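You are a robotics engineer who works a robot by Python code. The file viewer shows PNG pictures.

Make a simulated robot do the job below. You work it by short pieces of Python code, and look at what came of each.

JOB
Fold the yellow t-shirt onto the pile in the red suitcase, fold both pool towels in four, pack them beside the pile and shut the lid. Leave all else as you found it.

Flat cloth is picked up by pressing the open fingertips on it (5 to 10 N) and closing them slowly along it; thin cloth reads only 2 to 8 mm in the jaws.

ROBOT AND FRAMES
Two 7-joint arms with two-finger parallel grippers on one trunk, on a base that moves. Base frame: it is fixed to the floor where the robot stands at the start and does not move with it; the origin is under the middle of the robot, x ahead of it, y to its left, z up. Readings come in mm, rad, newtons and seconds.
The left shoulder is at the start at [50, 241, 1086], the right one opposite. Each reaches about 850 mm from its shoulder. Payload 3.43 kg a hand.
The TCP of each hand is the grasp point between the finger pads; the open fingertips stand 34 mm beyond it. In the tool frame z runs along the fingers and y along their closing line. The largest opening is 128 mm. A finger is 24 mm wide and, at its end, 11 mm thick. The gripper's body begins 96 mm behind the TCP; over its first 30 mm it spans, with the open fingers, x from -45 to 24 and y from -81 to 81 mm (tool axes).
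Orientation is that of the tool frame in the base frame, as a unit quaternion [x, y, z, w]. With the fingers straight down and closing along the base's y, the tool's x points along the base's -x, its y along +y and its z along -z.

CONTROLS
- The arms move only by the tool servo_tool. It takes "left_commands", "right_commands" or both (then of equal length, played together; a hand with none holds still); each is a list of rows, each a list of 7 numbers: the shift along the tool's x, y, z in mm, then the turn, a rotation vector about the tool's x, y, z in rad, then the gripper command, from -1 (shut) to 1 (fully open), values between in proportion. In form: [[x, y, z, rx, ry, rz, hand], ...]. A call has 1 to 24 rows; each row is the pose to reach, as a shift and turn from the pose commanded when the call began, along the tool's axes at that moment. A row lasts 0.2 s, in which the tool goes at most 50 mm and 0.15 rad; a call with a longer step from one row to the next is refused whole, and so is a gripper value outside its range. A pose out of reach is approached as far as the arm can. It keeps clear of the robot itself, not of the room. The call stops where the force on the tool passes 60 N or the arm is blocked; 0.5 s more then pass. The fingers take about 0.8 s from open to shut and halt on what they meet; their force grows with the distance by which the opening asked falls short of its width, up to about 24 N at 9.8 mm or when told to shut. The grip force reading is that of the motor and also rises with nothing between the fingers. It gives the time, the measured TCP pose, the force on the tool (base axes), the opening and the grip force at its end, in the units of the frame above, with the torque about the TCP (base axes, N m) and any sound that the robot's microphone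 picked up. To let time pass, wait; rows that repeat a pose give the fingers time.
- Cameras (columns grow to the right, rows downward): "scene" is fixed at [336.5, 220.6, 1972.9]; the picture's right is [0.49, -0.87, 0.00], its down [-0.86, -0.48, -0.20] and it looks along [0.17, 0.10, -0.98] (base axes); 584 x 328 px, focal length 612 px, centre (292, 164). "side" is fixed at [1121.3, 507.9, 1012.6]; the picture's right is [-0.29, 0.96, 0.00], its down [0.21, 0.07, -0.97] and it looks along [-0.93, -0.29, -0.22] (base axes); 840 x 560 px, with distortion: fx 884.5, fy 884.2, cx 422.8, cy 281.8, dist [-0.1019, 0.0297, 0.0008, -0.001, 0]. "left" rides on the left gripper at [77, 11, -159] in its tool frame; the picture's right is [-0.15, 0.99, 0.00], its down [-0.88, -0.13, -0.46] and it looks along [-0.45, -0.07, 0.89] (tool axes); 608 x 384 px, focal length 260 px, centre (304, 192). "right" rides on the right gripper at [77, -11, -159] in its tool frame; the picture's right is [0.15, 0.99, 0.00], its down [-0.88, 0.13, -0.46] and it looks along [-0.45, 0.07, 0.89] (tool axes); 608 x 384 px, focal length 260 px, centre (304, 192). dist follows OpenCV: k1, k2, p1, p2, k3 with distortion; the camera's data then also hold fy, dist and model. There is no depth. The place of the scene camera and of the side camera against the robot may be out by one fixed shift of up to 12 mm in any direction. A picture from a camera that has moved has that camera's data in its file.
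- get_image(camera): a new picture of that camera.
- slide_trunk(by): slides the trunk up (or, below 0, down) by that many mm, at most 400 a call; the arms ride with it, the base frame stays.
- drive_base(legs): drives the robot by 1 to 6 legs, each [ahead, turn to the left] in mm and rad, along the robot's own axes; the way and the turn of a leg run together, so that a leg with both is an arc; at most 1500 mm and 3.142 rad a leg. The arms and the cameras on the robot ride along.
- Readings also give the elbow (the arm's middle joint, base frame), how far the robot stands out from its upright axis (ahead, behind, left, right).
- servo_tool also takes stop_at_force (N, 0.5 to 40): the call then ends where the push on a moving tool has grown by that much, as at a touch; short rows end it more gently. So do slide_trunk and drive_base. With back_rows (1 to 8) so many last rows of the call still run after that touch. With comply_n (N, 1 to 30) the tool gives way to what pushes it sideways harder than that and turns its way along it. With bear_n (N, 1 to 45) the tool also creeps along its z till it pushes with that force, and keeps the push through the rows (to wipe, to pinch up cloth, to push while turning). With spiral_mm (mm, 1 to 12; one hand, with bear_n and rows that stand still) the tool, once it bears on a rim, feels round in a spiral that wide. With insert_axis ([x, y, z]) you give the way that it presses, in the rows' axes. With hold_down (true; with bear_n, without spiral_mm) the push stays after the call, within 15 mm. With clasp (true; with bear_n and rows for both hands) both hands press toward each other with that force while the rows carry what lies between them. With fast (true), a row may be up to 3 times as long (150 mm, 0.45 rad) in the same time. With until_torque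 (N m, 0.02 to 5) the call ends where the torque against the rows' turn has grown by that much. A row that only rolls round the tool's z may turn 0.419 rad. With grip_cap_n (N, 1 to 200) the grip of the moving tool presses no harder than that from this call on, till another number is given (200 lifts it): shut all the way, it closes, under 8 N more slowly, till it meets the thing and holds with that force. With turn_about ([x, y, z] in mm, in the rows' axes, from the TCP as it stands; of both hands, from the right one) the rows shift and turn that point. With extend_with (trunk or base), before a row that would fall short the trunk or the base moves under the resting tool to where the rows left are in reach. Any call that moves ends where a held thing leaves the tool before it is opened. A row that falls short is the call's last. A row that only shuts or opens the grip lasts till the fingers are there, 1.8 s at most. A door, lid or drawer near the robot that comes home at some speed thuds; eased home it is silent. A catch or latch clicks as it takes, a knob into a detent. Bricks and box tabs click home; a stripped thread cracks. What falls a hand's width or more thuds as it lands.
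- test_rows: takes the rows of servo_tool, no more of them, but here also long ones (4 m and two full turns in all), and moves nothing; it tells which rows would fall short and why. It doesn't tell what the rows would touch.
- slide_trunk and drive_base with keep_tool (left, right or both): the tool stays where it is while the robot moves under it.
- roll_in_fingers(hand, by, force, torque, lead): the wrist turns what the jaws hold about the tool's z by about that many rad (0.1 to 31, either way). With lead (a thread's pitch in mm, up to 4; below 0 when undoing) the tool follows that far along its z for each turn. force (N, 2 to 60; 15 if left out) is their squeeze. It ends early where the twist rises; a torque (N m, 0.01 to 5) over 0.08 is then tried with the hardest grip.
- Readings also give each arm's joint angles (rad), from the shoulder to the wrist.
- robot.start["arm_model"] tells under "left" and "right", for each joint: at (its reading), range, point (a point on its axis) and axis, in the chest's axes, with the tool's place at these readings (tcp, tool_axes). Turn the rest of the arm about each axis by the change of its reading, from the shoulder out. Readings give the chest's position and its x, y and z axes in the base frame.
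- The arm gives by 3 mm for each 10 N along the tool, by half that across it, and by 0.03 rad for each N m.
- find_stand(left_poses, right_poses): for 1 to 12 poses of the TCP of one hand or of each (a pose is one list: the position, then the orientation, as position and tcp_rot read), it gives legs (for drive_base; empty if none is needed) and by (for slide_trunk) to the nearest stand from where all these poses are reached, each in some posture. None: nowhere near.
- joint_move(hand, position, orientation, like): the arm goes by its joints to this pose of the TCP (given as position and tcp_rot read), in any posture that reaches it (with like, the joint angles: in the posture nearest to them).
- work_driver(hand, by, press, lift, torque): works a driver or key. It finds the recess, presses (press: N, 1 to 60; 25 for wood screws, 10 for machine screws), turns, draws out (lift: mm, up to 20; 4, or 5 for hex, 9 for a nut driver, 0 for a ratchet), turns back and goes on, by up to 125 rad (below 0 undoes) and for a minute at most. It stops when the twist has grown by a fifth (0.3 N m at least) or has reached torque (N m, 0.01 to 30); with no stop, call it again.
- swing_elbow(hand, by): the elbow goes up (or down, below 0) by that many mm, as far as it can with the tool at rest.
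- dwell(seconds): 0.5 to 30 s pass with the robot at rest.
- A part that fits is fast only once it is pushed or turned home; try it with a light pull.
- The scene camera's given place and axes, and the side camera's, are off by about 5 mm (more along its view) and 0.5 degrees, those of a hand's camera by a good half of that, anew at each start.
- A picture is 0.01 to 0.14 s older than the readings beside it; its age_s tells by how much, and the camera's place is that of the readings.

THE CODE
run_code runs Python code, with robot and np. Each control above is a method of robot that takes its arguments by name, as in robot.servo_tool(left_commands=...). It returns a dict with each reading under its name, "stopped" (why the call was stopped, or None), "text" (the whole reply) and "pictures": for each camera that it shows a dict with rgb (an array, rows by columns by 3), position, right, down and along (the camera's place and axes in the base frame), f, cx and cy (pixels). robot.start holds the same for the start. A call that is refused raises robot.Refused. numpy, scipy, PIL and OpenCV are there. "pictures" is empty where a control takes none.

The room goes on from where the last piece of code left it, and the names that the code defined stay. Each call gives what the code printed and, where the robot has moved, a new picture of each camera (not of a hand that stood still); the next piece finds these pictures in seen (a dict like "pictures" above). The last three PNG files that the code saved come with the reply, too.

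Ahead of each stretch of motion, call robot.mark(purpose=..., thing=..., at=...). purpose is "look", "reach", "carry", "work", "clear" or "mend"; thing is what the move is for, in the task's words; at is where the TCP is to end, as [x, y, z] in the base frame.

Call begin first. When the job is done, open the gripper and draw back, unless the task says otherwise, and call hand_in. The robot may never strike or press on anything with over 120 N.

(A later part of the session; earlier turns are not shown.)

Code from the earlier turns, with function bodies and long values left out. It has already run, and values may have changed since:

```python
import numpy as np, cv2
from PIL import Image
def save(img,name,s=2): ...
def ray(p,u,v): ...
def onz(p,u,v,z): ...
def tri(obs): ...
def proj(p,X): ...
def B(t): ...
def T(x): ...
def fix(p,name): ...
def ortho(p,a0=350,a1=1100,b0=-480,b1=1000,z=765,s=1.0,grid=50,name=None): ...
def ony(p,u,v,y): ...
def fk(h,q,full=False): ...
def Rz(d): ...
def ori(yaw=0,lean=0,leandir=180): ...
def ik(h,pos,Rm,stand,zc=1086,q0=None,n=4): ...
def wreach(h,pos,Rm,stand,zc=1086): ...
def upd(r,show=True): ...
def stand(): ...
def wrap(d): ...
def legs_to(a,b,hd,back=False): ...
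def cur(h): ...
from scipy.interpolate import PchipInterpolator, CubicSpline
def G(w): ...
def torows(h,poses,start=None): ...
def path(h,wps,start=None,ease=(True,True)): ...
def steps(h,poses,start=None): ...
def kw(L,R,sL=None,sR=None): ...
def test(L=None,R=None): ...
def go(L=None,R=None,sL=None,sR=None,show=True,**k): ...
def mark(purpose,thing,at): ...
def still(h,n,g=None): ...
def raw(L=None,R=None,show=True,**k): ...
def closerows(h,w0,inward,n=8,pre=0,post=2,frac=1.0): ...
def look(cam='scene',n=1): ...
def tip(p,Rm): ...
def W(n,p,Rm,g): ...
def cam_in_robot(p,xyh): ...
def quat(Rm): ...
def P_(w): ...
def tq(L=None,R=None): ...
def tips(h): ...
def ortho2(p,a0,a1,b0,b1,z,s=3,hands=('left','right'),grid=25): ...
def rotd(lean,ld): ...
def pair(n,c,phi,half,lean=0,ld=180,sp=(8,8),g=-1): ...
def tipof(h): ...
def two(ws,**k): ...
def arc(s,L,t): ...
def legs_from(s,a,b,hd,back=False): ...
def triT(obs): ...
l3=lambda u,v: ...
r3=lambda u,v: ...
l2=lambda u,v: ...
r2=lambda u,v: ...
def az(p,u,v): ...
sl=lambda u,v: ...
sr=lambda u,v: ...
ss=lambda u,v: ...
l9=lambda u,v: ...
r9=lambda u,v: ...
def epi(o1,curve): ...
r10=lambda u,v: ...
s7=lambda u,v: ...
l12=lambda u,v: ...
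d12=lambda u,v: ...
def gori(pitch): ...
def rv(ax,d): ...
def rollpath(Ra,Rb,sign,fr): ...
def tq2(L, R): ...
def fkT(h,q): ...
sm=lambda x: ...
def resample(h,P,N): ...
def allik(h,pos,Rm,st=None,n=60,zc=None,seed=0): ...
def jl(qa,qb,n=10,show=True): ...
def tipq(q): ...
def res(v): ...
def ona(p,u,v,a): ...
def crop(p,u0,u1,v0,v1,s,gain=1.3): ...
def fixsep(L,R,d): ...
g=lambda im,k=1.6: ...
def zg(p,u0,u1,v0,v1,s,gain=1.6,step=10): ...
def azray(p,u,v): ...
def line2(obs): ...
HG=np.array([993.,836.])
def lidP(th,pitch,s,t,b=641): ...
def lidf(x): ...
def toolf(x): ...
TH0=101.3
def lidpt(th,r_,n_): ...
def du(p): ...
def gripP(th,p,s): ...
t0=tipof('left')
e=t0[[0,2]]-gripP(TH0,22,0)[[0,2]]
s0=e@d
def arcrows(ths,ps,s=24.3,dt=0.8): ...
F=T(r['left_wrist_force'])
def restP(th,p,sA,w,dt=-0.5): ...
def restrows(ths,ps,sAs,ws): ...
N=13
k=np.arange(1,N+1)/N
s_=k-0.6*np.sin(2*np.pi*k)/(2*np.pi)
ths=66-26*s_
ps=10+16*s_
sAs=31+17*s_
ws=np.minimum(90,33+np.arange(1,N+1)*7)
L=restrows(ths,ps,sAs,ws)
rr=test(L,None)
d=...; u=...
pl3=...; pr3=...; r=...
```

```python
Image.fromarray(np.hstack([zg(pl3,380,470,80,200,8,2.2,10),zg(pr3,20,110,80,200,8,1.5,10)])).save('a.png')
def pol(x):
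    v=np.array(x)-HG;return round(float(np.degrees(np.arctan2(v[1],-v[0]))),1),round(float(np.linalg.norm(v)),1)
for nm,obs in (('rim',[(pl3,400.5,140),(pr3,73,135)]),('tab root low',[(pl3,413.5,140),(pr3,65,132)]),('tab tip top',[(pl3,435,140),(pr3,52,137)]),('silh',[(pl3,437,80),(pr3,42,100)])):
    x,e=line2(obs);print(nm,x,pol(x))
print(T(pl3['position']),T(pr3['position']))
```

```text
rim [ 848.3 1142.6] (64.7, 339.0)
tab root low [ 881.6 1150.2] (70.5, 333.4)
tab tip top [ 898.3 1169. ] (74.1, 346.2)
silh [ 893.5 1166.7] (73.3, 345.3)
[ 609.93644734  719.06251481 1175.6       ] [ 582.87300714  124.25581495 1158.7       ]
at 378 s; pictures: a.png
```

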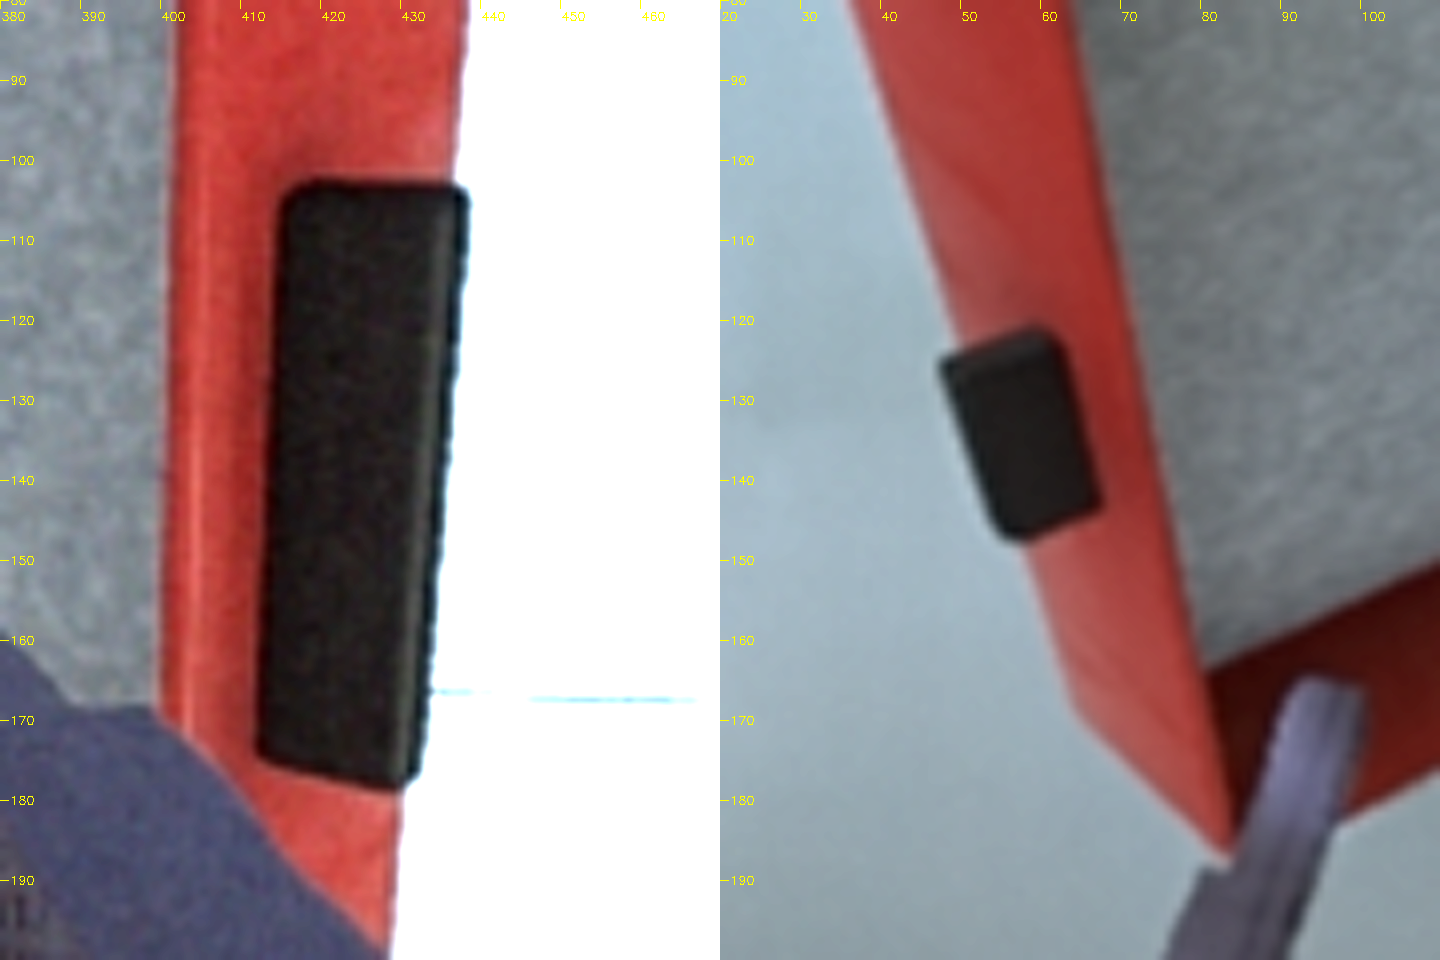

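```python
for nm,obs in (('root left low',[(pl3,414.8,103.5),(pr3,68,143.3)]),('root right low',[(pl3,412,175),(pr3,62.5,123)]),('tip left low',[(pl3,435,103),(pr3,56,148)]),('tip right low',[(pl3,429.5,179),(pr3,49.5,127)])):
    X,e=triT(obs);print(nm,X,e,pol(X[[0,2]]))
def lf(x,th):
    v=np.array(x)-HG;er=np.array([-np.cos(np.radians(th)),np.sin(np.radians(th))]);en=np.array([er[1],-er[0]]);return np.round([v@er,v@en],1)
for nm,p,uv in (('rim L',pl3,(400.5,140)),('rim R',pr3,(73,135)),('silh L',pl3,(437.5,85)),('silh R',pr3,(42,100))):
    o,d=azray(p,*uv);print(nm,[tuple(lf((o+d*(a-o[0])/d[0])[[0,2]],65)) for a in (845,860,875,890,900,910)])
print('left corner outer', [ (lambda o,d:(o+d*(b-o[1])/d[1]))(*azray(pr3,64,168)).round() for b in (860,880,900)],[ (lambda o,d:(o+d*(b-o[1])/d[1]))(*azray(pr3,83.5,187)).round() for b in (860,880,900)])
```

```text
root left low [ 864.  673. 1151.] [0.6, 0.6] (67.7, 340.4)
root right low [ 863.  605. 1152.] [0.5, 0.5] (67.6, 341.7)
tip left low [ 857.  673. 1167.] [0.3, 0.3] (67.7, 357.9)
tip right low [ 857.  604. 1168.] [0.6, 0.6] (67.7, 358.8)
rim L [(np.float64(340.8), np.float64(-4.4)), (np.float64(332.6), np.float64(8.3)), (np.float64(324.4), np.float64(21.1)), (np.float64(316.2), np.float64(33.8)), (np.float64(310.7), np.float64(42.3)), (np.float64(305.2), np.float64(50.7))]
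rim R [(np.float64(340.6), np.float64(-4.5)), (np.float64(333.4), np.float64(8.7)), (np.float64(326.3), np.float64(21.9)), (np.float64(319.1), np.float64(35.1)), (np.float64(314.3), np.float64(44.0)), (np.float64(309.5), np.float64(52.8))]
silh L [(np.float64(364.2), np.float64(6.5)), (np.float64(357.4), np.float64(19.9)), (np.float64(350.7), np.float64(33.3)), (np.float64(344.0), np.float64(46.7)), (np.float64(339.5), np.float64(55.7)), (np.float64(335.0), np.float64(64.6))]
silh R [(np.float64(361.1), np.float64(5.1)), (np.float64(355.1), np.float64(18.8)), (np.float64(349.1), np.float64(32.6)), (np.float64(343.1), np.float64(46.4)), (np.float64(339.1), np.float64(55.5)), (np.float64(335.1), np.float64(64.7))]
left corner outer [array([ 899.,  860., 1166.]), array([ 908.,  880., 1166.]), array([ 917.,  900., 1166.])] [array([ 848.,  860., 1142.]), array([ 855.,  880., 1142.]), array([ 862.,  900., 1141.])]
at 378 s; pictures: none, as the robot has not moved
```

```python
TL=64.5
def cP(th,r_,n_):
    x=lidpt(th,r_,n_);return np.array([x[0],641,x[1]])
L=path('left',[W(6,cP(TL,378,-50),ori(-90,48,180),G(90)),W(12,cP(TL,384,24),ori(-90,30,180),G(92)),W(14,cP(TL,368,31),ori(-90,28,180),G(92)),W(19,cP(TL,321,31),ori(-90,28,180),G(92))])
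def fing(pose):
    p,Rm,g_=pose;w=(g_+1)*64;t=(p+34*Rm[:,2])[[0,2]];d=Rm[[0,2],2];d=d/np.linalg.norm(d);u=np.array([-d[1],d[0]])
    return t+u*w/2,t+u*(w/2+11),t-u*w/2
for ps_ in L: print([tuple(lf(x,TL).round().astype(int).tolist()) for x in fing(ps_)])
rr=test(L,None)
```

```text
[(346, -50), (353, -42), (292, -122)]
[(352, -46), (359, -38), (300, -120)]
[(360, -42), (366, -32), (309, -116)]
[(368, -35), (374, -26), (320, -112)]
[(377, -28), (382, -18), (333, -106)]
[(386, -19), (391, -9), (346, -100)]
[(394, -10), (398, 0), (359, -93)]
[(399, 4), (403, 14), (370, -82)]
[(400, 27), (402, 37), (377, -62)]
[(396, 51), (398, 62), (381, -39)]
[(389, 68), (390, 79), (381, -23)]
[(378, 76), (378, 86), (372, -16)]
[(366, 78), (366, 89), (362, -14)]
[(356, 80), (356, 91), (352, -12)]
[(347, 80), (347, 91), (343, -12)]
[(339, 80), (340, 91), (335, -12)]
[(333, 79), (334, 90), (329, -13)]
[(328, 78), (328, 89), (324, -14)]
[(323, 77), (324, 88), (319, -15)]
left 19 max step (np.float64(26.1), 0.081)
every row is in reach
at 378 s; pictures: scene, side
```

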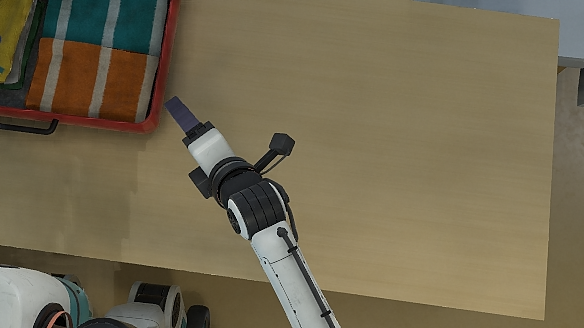

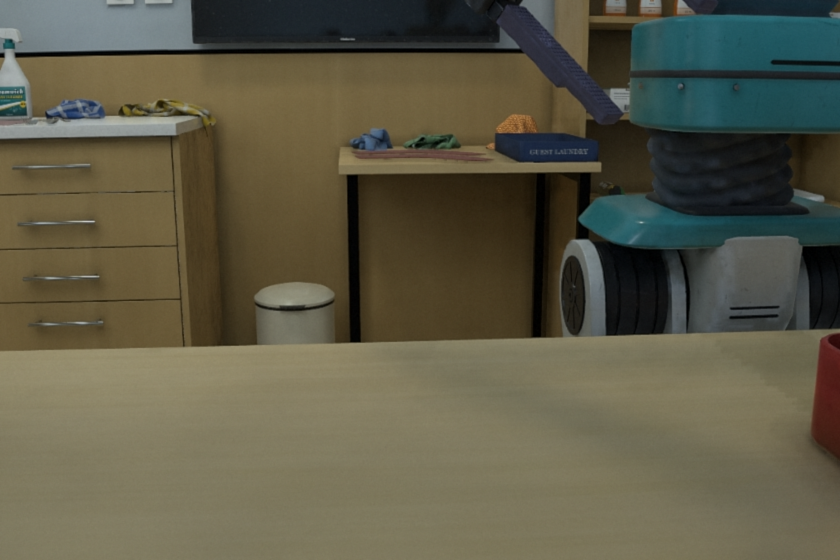

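```python
mark('reach','suitcase lid',L[-1][0])
r=go(L,None);print(tipof('left'))
pl4=look('left',3);pr4=look('right',2)
Image.fromarray(np.hstack([zg(pl4,200,420,60,260,4,1.6,20),zg(pr4,0,200,40,240,4,1.5,20)])).save('a.png')
```

```text
t=382.6 stopped=None
 left: T[ 867.8  641.  1168.6] w=92.4 gf=0.1 F=[-1.4 -1.5 -0.1] q=[ 2.06  0.27 -1.86  1.13  1.7  -1.31 -0.75]
 right: T[ 607.5  257.  1043.1] w=89.7 gf=0.0 F=[2.8 0.2 0.3] q=[ 1.45  1.85 -1.49  2.42  1.77 -0.7  -1.85]
 | left joints allow a turn about the tool's z of: [2.094, -3.84] | stops so far: 1
[ 883.70007984  641.13857528 1138.55245195]
at 383 s; pictures: scene, left, side, a.png
```

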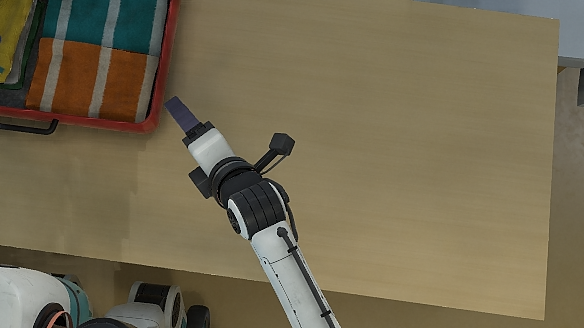

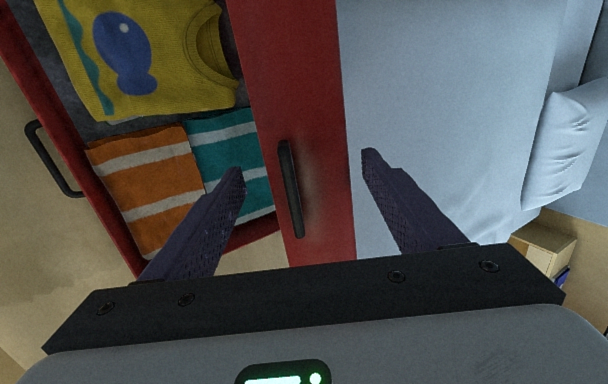

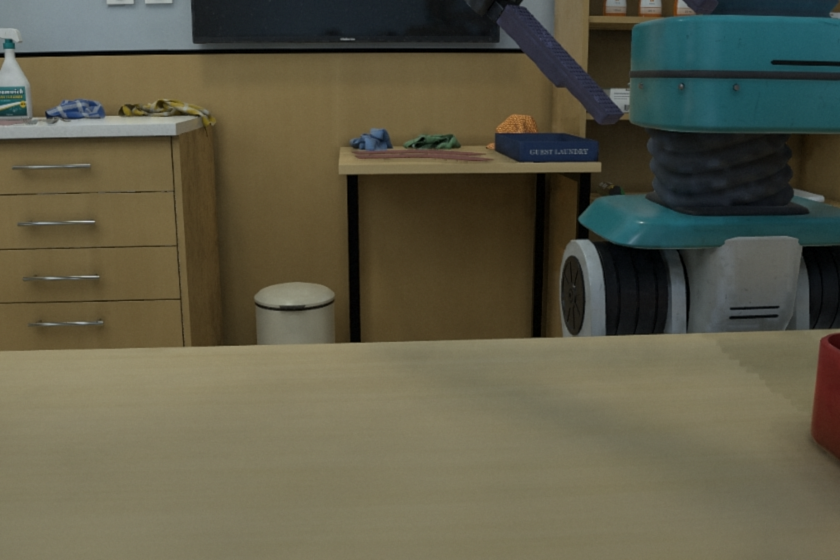

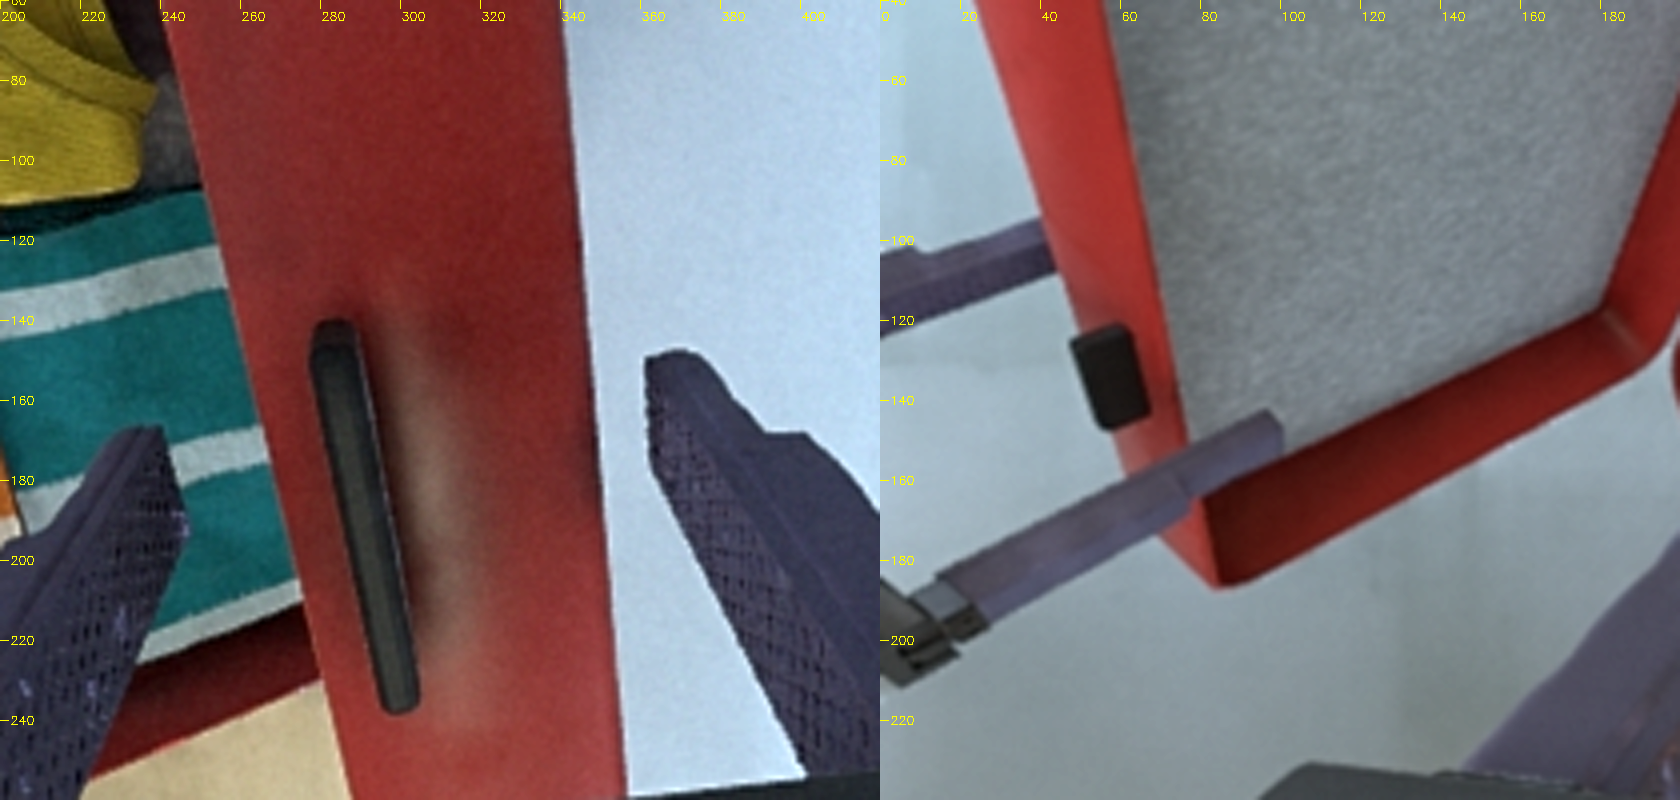

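```python
def onr(p,u,v,r_,th):
    o,d=azray(p,u,v);er=np.array([-np.cos(np.radians(th)),np.sin(np.radians(th))])
    k=(r_-(o[[0,2]]-HG)@er)/(d[[0,2]]@er);return lf((o+k*d)[[0,2]],th)
print('rim',onr(pl4,270,185,340,TL),'top',onr(pl4,350.3,185,335,TL),onr(pl4,350.3,185,325,TL),'tab',onr(pl4,284.5,185,358,TL),onr(pl4,295,185,358,TL))
print([lf(x,TL) for x in fing((*cur('left'),G(92.4)))])
NT=61
def forkpose(th,ru,nu,pitch,w):
    d,u=du(pitch);U=lidpt(th,ru,nu);P=U-u*w/2;Rm=ori(-90,90-pitch,180)
    return (tip([P[0],641,P[1]],Rm),Rm,G(w))
pf=PchipInterpolator([-4,0,15,28,40,50,64.5],[27,30,45,55,61,62,62])
wf=PchipInterpolator([-4,15,26,38,45,64.5],[64,64,66,80,88,92])
ruf=PchipInterpolator([-4,20,45,64.5],[321,321,319,323])
N=24;k=np.arange(1,N+1)/N;s_=k-0.62*np.sin(2*np.pi*k)/(2*np.pi)
# hand angle: starts where the upper tip is 16 mm off the lid's top
h0=TL+np.degrees(16/322);ths=h0+(5-h0)*s_
L=[forkpose(th,float(ruf(min(th,TL))),NT,float(pf(min(th,TL))),float(wf(min(th,TL)))) for th in ths]
for th,ps_ in zip(ths,L): print(round(th,1),[tuple(lf(x,min(th,TL)).round().astype(int).tolist()) for x in fing(ps_)][::2],end=' ; ')
print();rr=test(L,None)
L2=[forkpose(th,321,NT,float(pf(th)),64) for th in (4,3,2,1,0,-1,-2,-3)]
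print(tq(L[1::2]+L2,None))
```

```text
rim [340.    6.4] top [335.   65.7] [325.   67.4] tab [358.   18.8] [358.   25.6]
[array([322.1,  77.8]), array([322.5,  88.7]), array([318.2, -14.6])]
66.3 [(321, 71), (317, -21)] ; 65.2 [(322, 65), (318, -27)] ; 63.9 [(323, 61), (320, -31)] ; 62.3 [(322, 61), (322, -31)] ; 60.3 [(322, 61), (324, -31)] ; 57.9 [(321, 61), (328, -30)] ; 55.1 [(320, 61), (331, -29)] ; 51.9 [(320, 61), (336, -28)] ; 48.3 [(319, 61), (340, -26)] ; 44.4 [(319, 61), (345, -23)] ; 40.4 [(319, 61), (349, -17)] ; 36.2 [(320, 61), (351, -10)] ; 32.0 [(320, 61), (351, -4)] ; 27.9 [(320, 61), (351, 1)] ; 24.0 [(321, 61), (352, 3)] ; 20.5 [(321, 61), (352, 5)] ; 17.2 [(321, 61), (353, 5)] ; 14.4 [(321, 61), (353, 6)] ; 12.0 [(321, 61), (353, 6)] ; 10.1 [(321, 61), (353, 6)] ; 8.4 [(321, 61), (353, 6)] ; 7.1 [(321, 61), (353, 6)] ; 6.0 [(321, 61), (353, 6)] ; 5.0 [(321, 61), (353, 6)] ; 
left 24 max step (np.float64(23.3), 0.048)
every row is in reach
every row is in reach
at 383 s; pictures: scene, side
```

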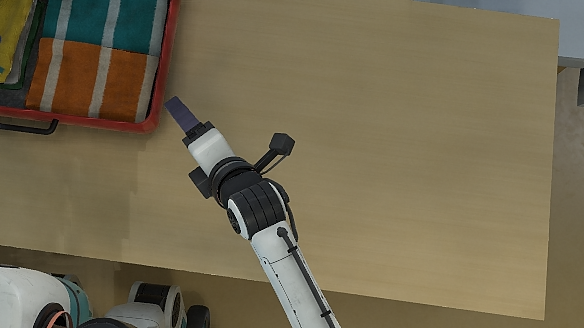

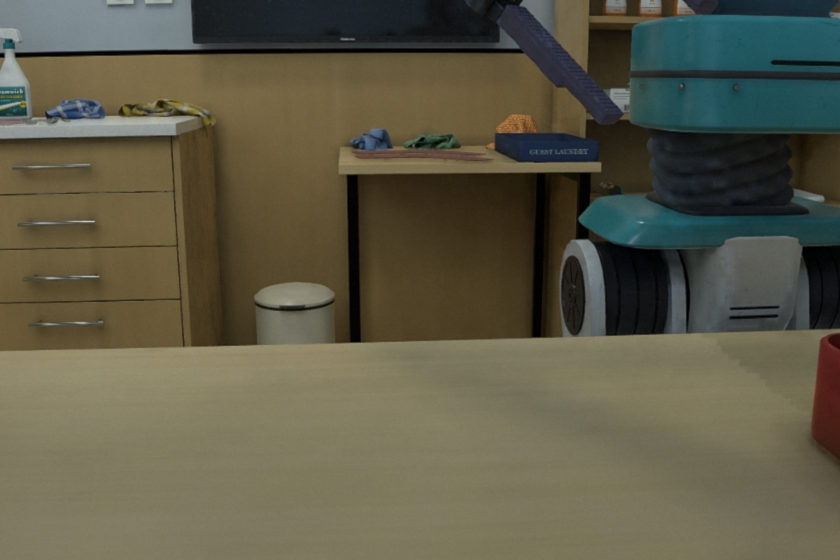

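```python
NT=60;TL=65.5
wf=PchipInterpolator([-4,15,26,38,45,66],[67,67,69,82,88,92])
ruf=PchipInterpolator([-4,20,45,66],[318,318,318,323])
pf=PchipInterpolator([-4,0,15,28,40,50,66],[27,30,45,55,61,62,62])
h0=TL+np.degrees(11.5/322);ths=h0+(5-h0)*s_
L=[forkpose(th,float(ruf(min(th,TL))),NT,float(pf(min(th,TL))),float(wf(min(th,TL)))) for th in ths]
print(steps('left',L))
mark('work','suitcase lid',forkpose(0,318,NT,30,67)[0])
r=go(L,None);F=T(r['left_wrist_force']);print(tipof('left'),F)
pr5=look('right',2);ps5=look('side',2)
if not r['stopped'] and np.linalg.norm(F)<12:
    L2=[forkpose(th,318,NT,float(pf(th)),67) for th in np.arange(4.3,-2.9,-0.7)]
    r=go(L2,None,stop_at_force=12);print(tipof('left'),[lf(x,0) for x in fing((*cur('left'),G(r['left_width'])))]);print(r['text'])
pr6=look('right',3);ps6=look('side',3);pl6=look('left',3)
Image.fromarray(np.hstack([zg(pr5,180,400,0,240,3.5,1.5,20),zg(pr6,180,400,0,240,3.5,1.5,20)])).save('a.png')
Image.fromarray(np.hstack([zg(ps5,780,840,200,480,3.5,2,20),zg(ps6,780,840,200,480,3.5,2,20)])).save('b.png')
```

```text
(np.float64(23.1), 0.048)
t=387.8 stopped=None
 left: T[633.5 640.6 915.2] w=67.7 gf=1.4 F=[-1.  -1.3 -1.9] q=[ 1.65  0.32 -2.34  2.37  0.26 -1.66  0.77]
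 right: T[ 607.5  257.  1043.2] w=89.7 gf=0.0 F=[2.5 0.7 0.9] q=[ 1.45  1.85 -1.49  2.42  1.77 -0.7  -1.85]
 | left joints allow a turn about the tool's z of: [4.014, -4.014] | stops so far: 1
[661.45767573 640.53544921 895.85334536] [-0.96090988 -1.34039256 -1.9       ]
t=390.5 stopped=stopped in row 11 (left hand): the force on the tool changed by as much as was asked; the commanded pose now lies on the row's line, as far along as the tool got
 left: T[629.8 640.7 881.7] w=67.9 gf=0.7 F=[-0.1 -0.9  3.3] q=[ 1.32  0.4  -2.28  2.26 -0.09 -1.79  0.61]
 right: T[ 607.3  257.  1043. ] w=89.7 gf=0.1 F=[2.3 0.4 0.9] q=[ 1.45  1.85 -1.49  2.42  1.76 -0.7  -1.85]
 | left joints allow a turn about the tool's z of: [4.014, -3.665] | stops so far: 1 | stopped in row 11 (left hand): the force on the tool changed by as much as was asked; the commanded pose now lies on the row's line, as far along as the tool got
[659.84178012 640.92981025 865.8454355 ] [array([317.3,  59.9]), array([312.2,  69.6]), array([ 3.49e+02, -2.00e-01])]
t: 390.5
left_position: [349.7, 827.5, 881.7]
left_tcp_rot: [0.479, 0.71, 0.429, 0.288]
left_wrist_force: [0.3, -0.9, 3.3]
left_moment: [-0.15, -0.1, 0.46]
left_width: 67.9
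left_grasp_force: 0.7
left_joint angles: [1.319, 0.401, -2.279, 2.265, -0.087, -1.792, 0.611]
left_elbow: [178.0, 1019.0, 1122.0]
right_position: [470.0, 462.5, 1043.0]
right_tcp_rot: [0.895, -0.185, 0.083, -0.398]
right_wrist_force: [2.0, 1.2, 0.9]
right_moment: [0.03, 0.06, 0.3]
right_width: 89.7
right_grasp_force: 0.1
right_joint angles: [1.447, 1.848, -1.494, 2.423, 1.765, -0.696, -1.848]
right_elbow: [218.0, 63.0, 1217.0]
left joints allow a turn about the tool's z of: [4.014, -3.665]
trunk travel left (down, up): [-378.0, 23.0]
robot x, y, heading: [17.6, 567.0, 0.413]
stands out: [460.0, 280.0, 420.0, 610.0]
chest position: [14.7, 568.4, 1207.5]
chest axes: [[0.917, 0.3988, 0.0001], [-0.3988, 0.917, 0.0], [-0.0001, -0.0001, 1.0]]
stops so far: 1
stopped in row 11 (left hand): the force on the tool changed by as much as was asked; the commanded pose now lies on the row's line, as far along as the tool got
at 390 s; pictures: scene, left, side, a.png, b.png
```

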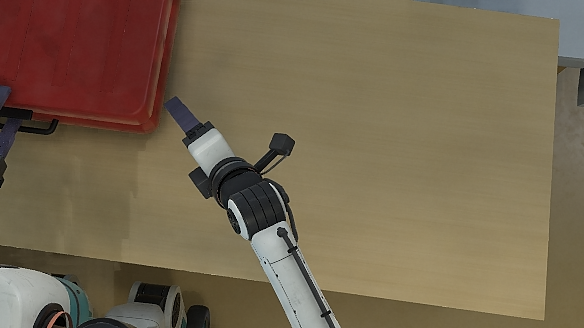

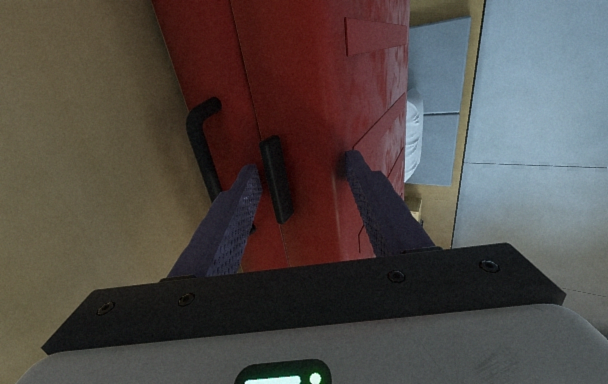

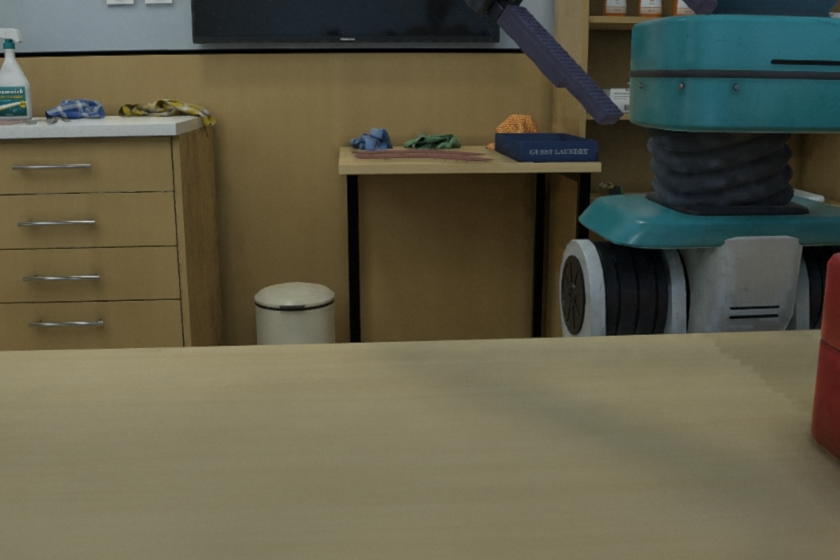

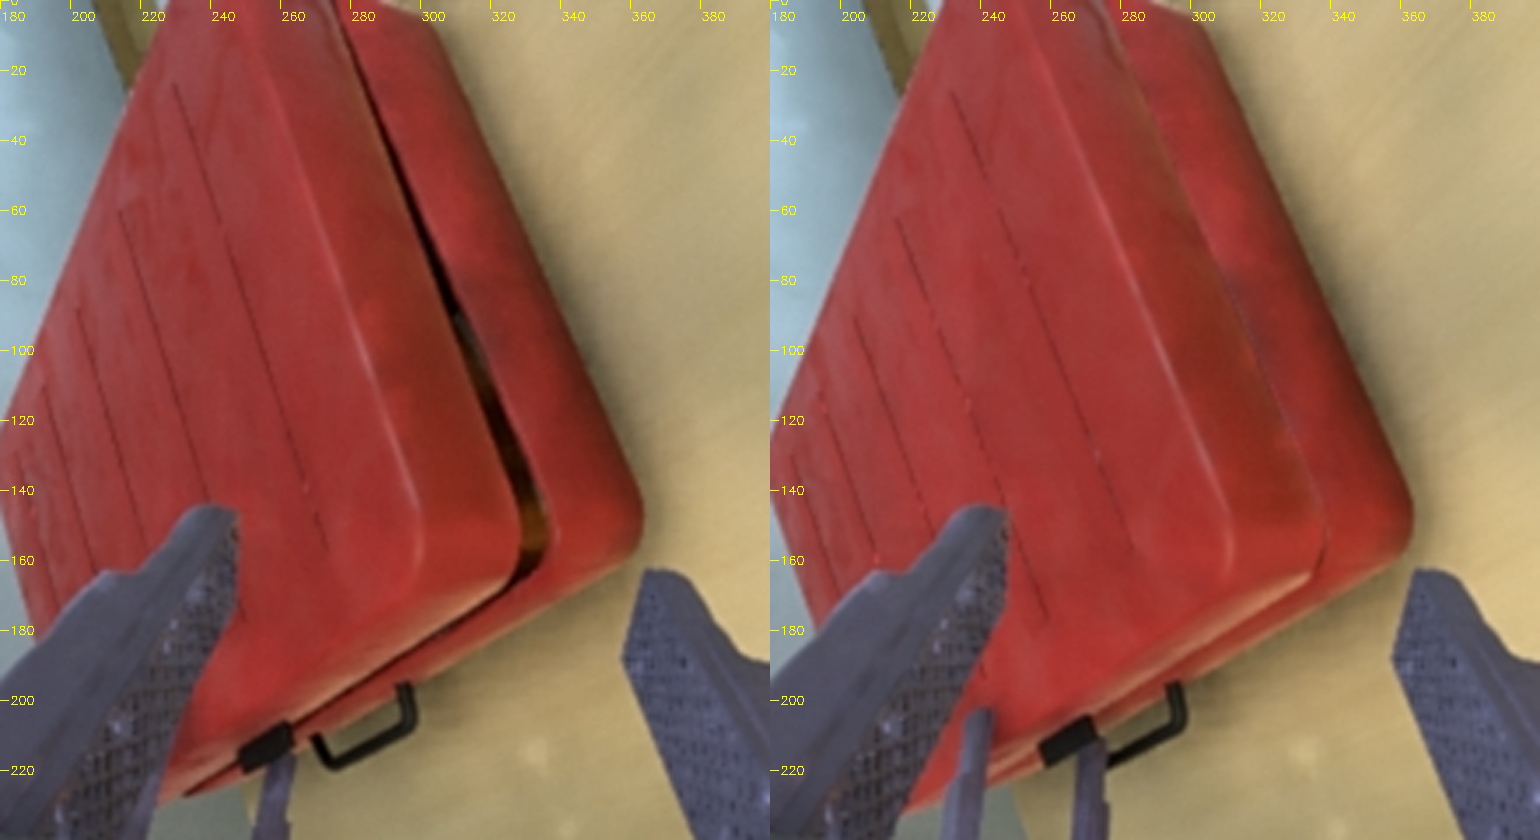

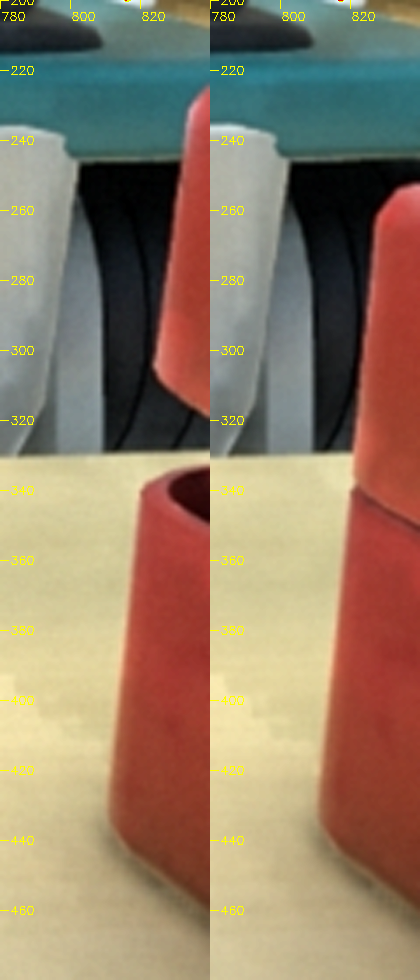

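```python
L=path('left',[W(4,(626,640,885),ori(-90,62,180),G(84)),W(8,(598,622,922),ori(-90,52,180),G(100)),W(15,(596,595,1025),ori(-90,33,180),G(120))])
for i in range(3): L[i]=(L[i][0],L[i][1],G(76+3*i))
for ps_ in L[:8]: print([tuple(lf(x,0).round().astype(int).tolist()) for x in fing(ps_)][::2],end=' ; ')
rr=test(L,None)
if 'every row is in reach' in rr['text']:
    mark('clear','suitcase lid',L[-1][0])
    r=go(L,None);print(tipof('left'),tipof('right'))
    pr7=look('right',3);ps7=look('side',3);pl7=look('left',3)
    Image.fromarray(np.hstack([zg(pr7,160,400,0,260,3,1.5,20),zg(ps7,780,840,220,480,3,2,20)])).save('a.png')
    save(g(pl7['rgb']),'b.png',2)
```

```text
[(320, 65), (355, -3)] ; [(324, 68), (361, -2)] ; [(330, 72), (368, 0)] ; [(339, 76), (375, 6)] ; [(346, 85), (386, 11)] ; [(355, 96), (401, 19)] ; [(363, 111), (417, 33)] ; [(364, 128), (427, 50)] ; left 15 max step (np.float64(21.3), 0.071)
left hand would fall short: row 6, 7, 8, 9, 10, 11, 12, 13, 14, 15 (row 6: the arm would meet the robot's body; short by 19.0 mm and 0.052 rad; another posture of the arm reaches the last pose; with extend_with the robot looks for a place from which the rows are in reach)
at 390 s; pictures: scene, side
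```

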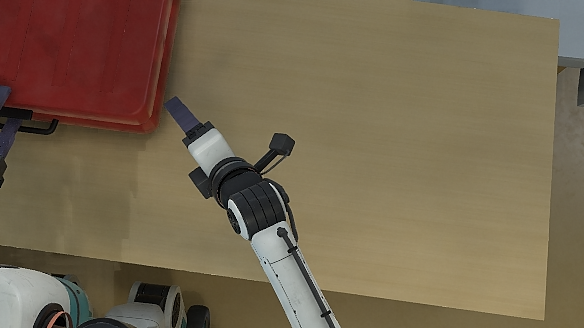

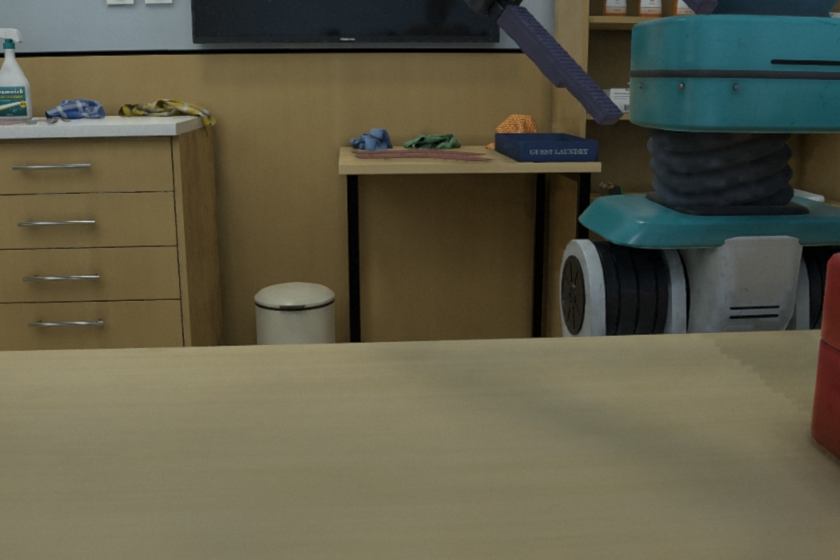

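```python
L=path('left',[W(5,(640,641,886),ori(-90,46,180),G(90)),W(9,(632,644,940),ori(-90,33,180),G(106)),W(15,(630,650,1040),ori(-90,20,180),G(120))])
for i in range(4): L[i]=(L[i][0],L[i][1],G(75+3*i))
for ps_ in L[:9]: print([tuple(lf(x,0).round().astype(int).tolist()) for x in fing(ps_)][::2],end=' ; ')
rr=test(L,None)
if 'every row is in reach' in rr['text']:
    mark('clear','suitcase lid',L[-1][0])
    r=go(L,None);print(tipof('left'),tipof('right'))
    pr7=look('right',3);ps7=look('side',3);pl7=look('left',3)
    Image.fromarray(np.hstack([zg(pr7,160,400,0,280,3,1.5,20),zg(ps7,780,840,200,480,3,2,20)])).save('a.png')
    save(g(pl7['rgb']),'b.png',2)
```

```text
[(317, 62), (354, -3)] ; [(318, 64), (358, -3)] ; [(319, 66), (364, -2)] ; [(321, 70), (371, 2)] ; [(322, 75), (377, 10)] ; [(322, 84), (386, 19)] ; [(320, 100), (394, 38)] ; [(318, 123), (402, 63)] ; [(316, 144), (408, 88)] ; left 15 max step (np.float64(25.7), 0.088)
every row is in reach
t=394.0 stopped=None
 left: T[ 619.1  650.9 1071.9] w=120.8 gf=0.1 F=[ 0.3 -1.5 -2.5] q=[ 1.85  0.67 -1.53  2.2   1.54 -1.58 -0.07]
 right: T[ 607.3  257.  1043.2] w=89.7 gf=0.0 F=[3.1 1.  1.2] q=[ 1.44  1.85 -1.48  2.42  1.77 -0.7  -1.85]
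 | left joints allow a turn about the tool's z of: [2.793, -2.967] | stops so far: 1
[ 630.25217739  650.6823747  1039.78546432] [ 625.25677768  274.85092072 1020.49919334]
at 394 s; pictures: scene, left, side, a.png, b.png
```

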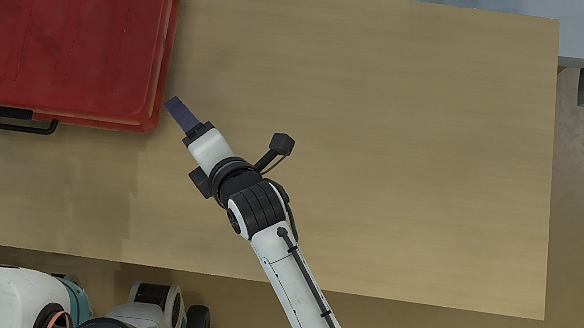

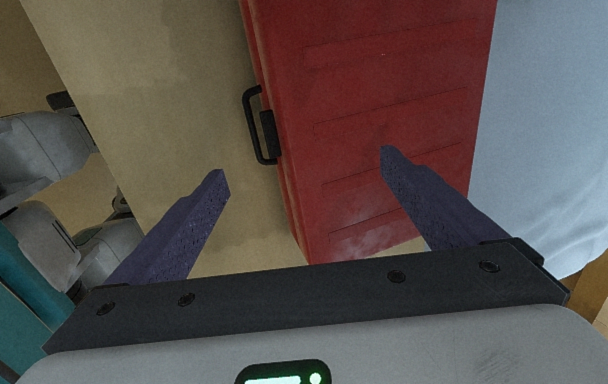

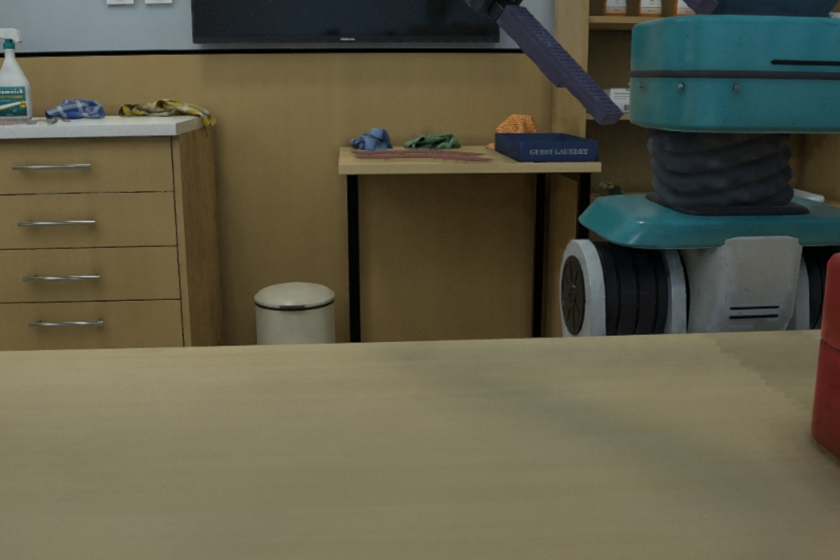

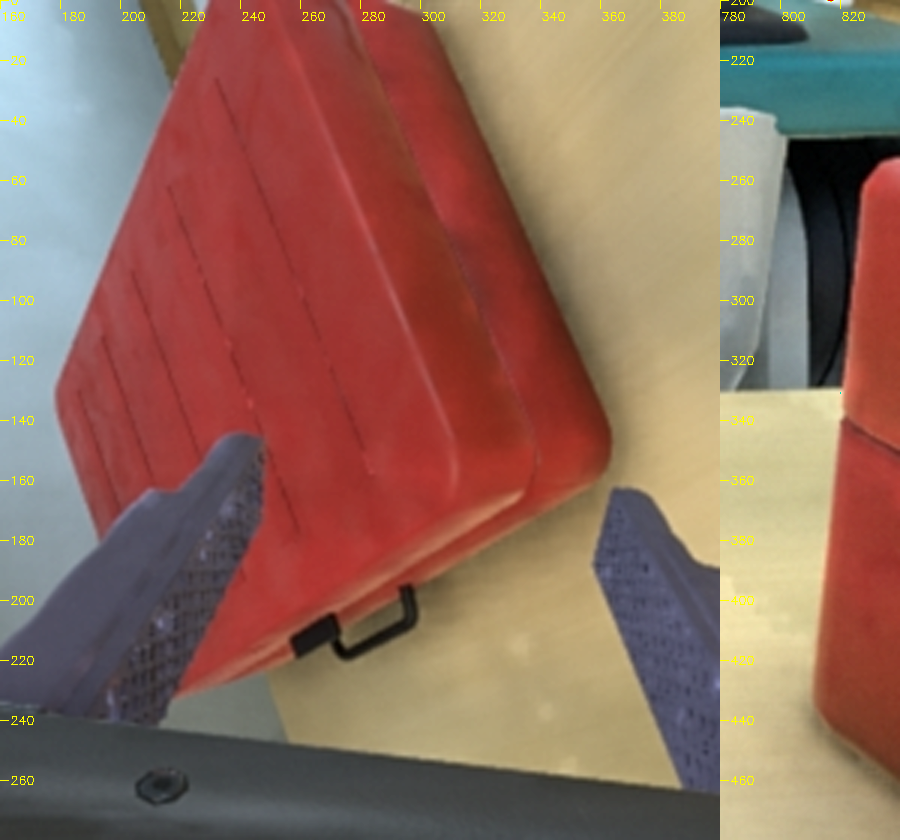

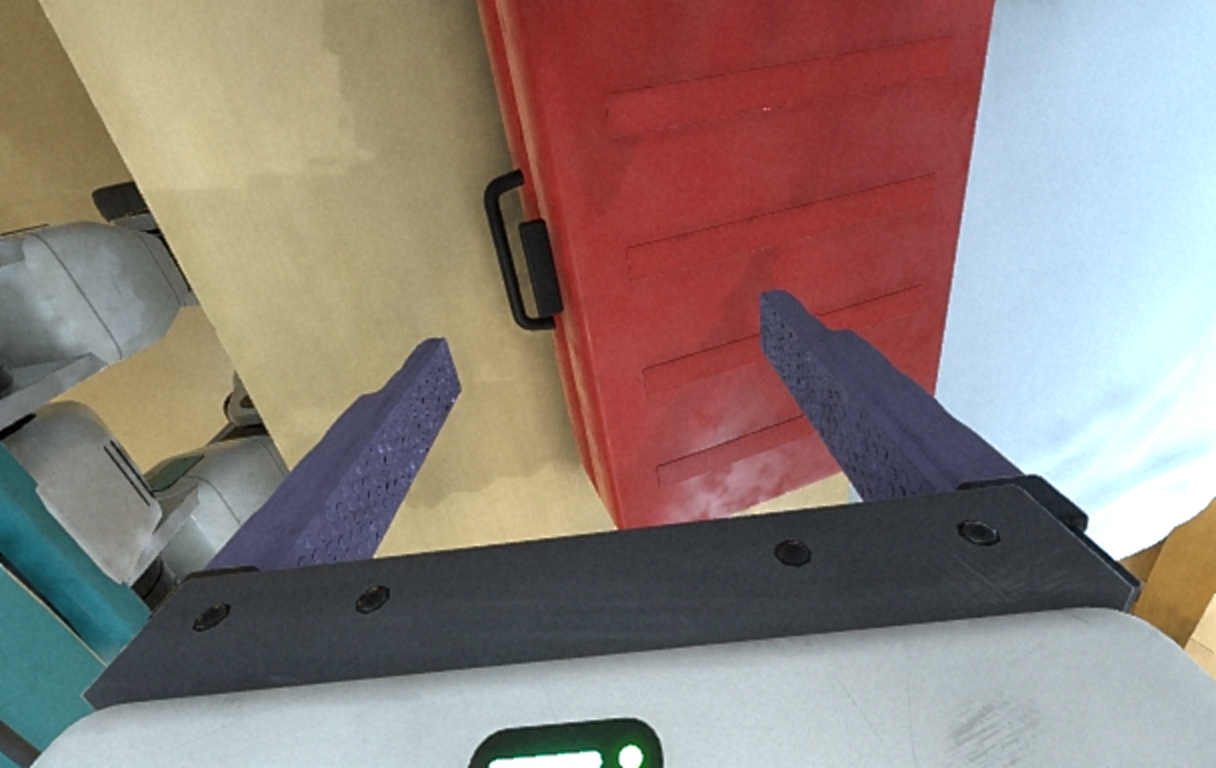

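Request:
hand_in()

```text
Handed in.
```

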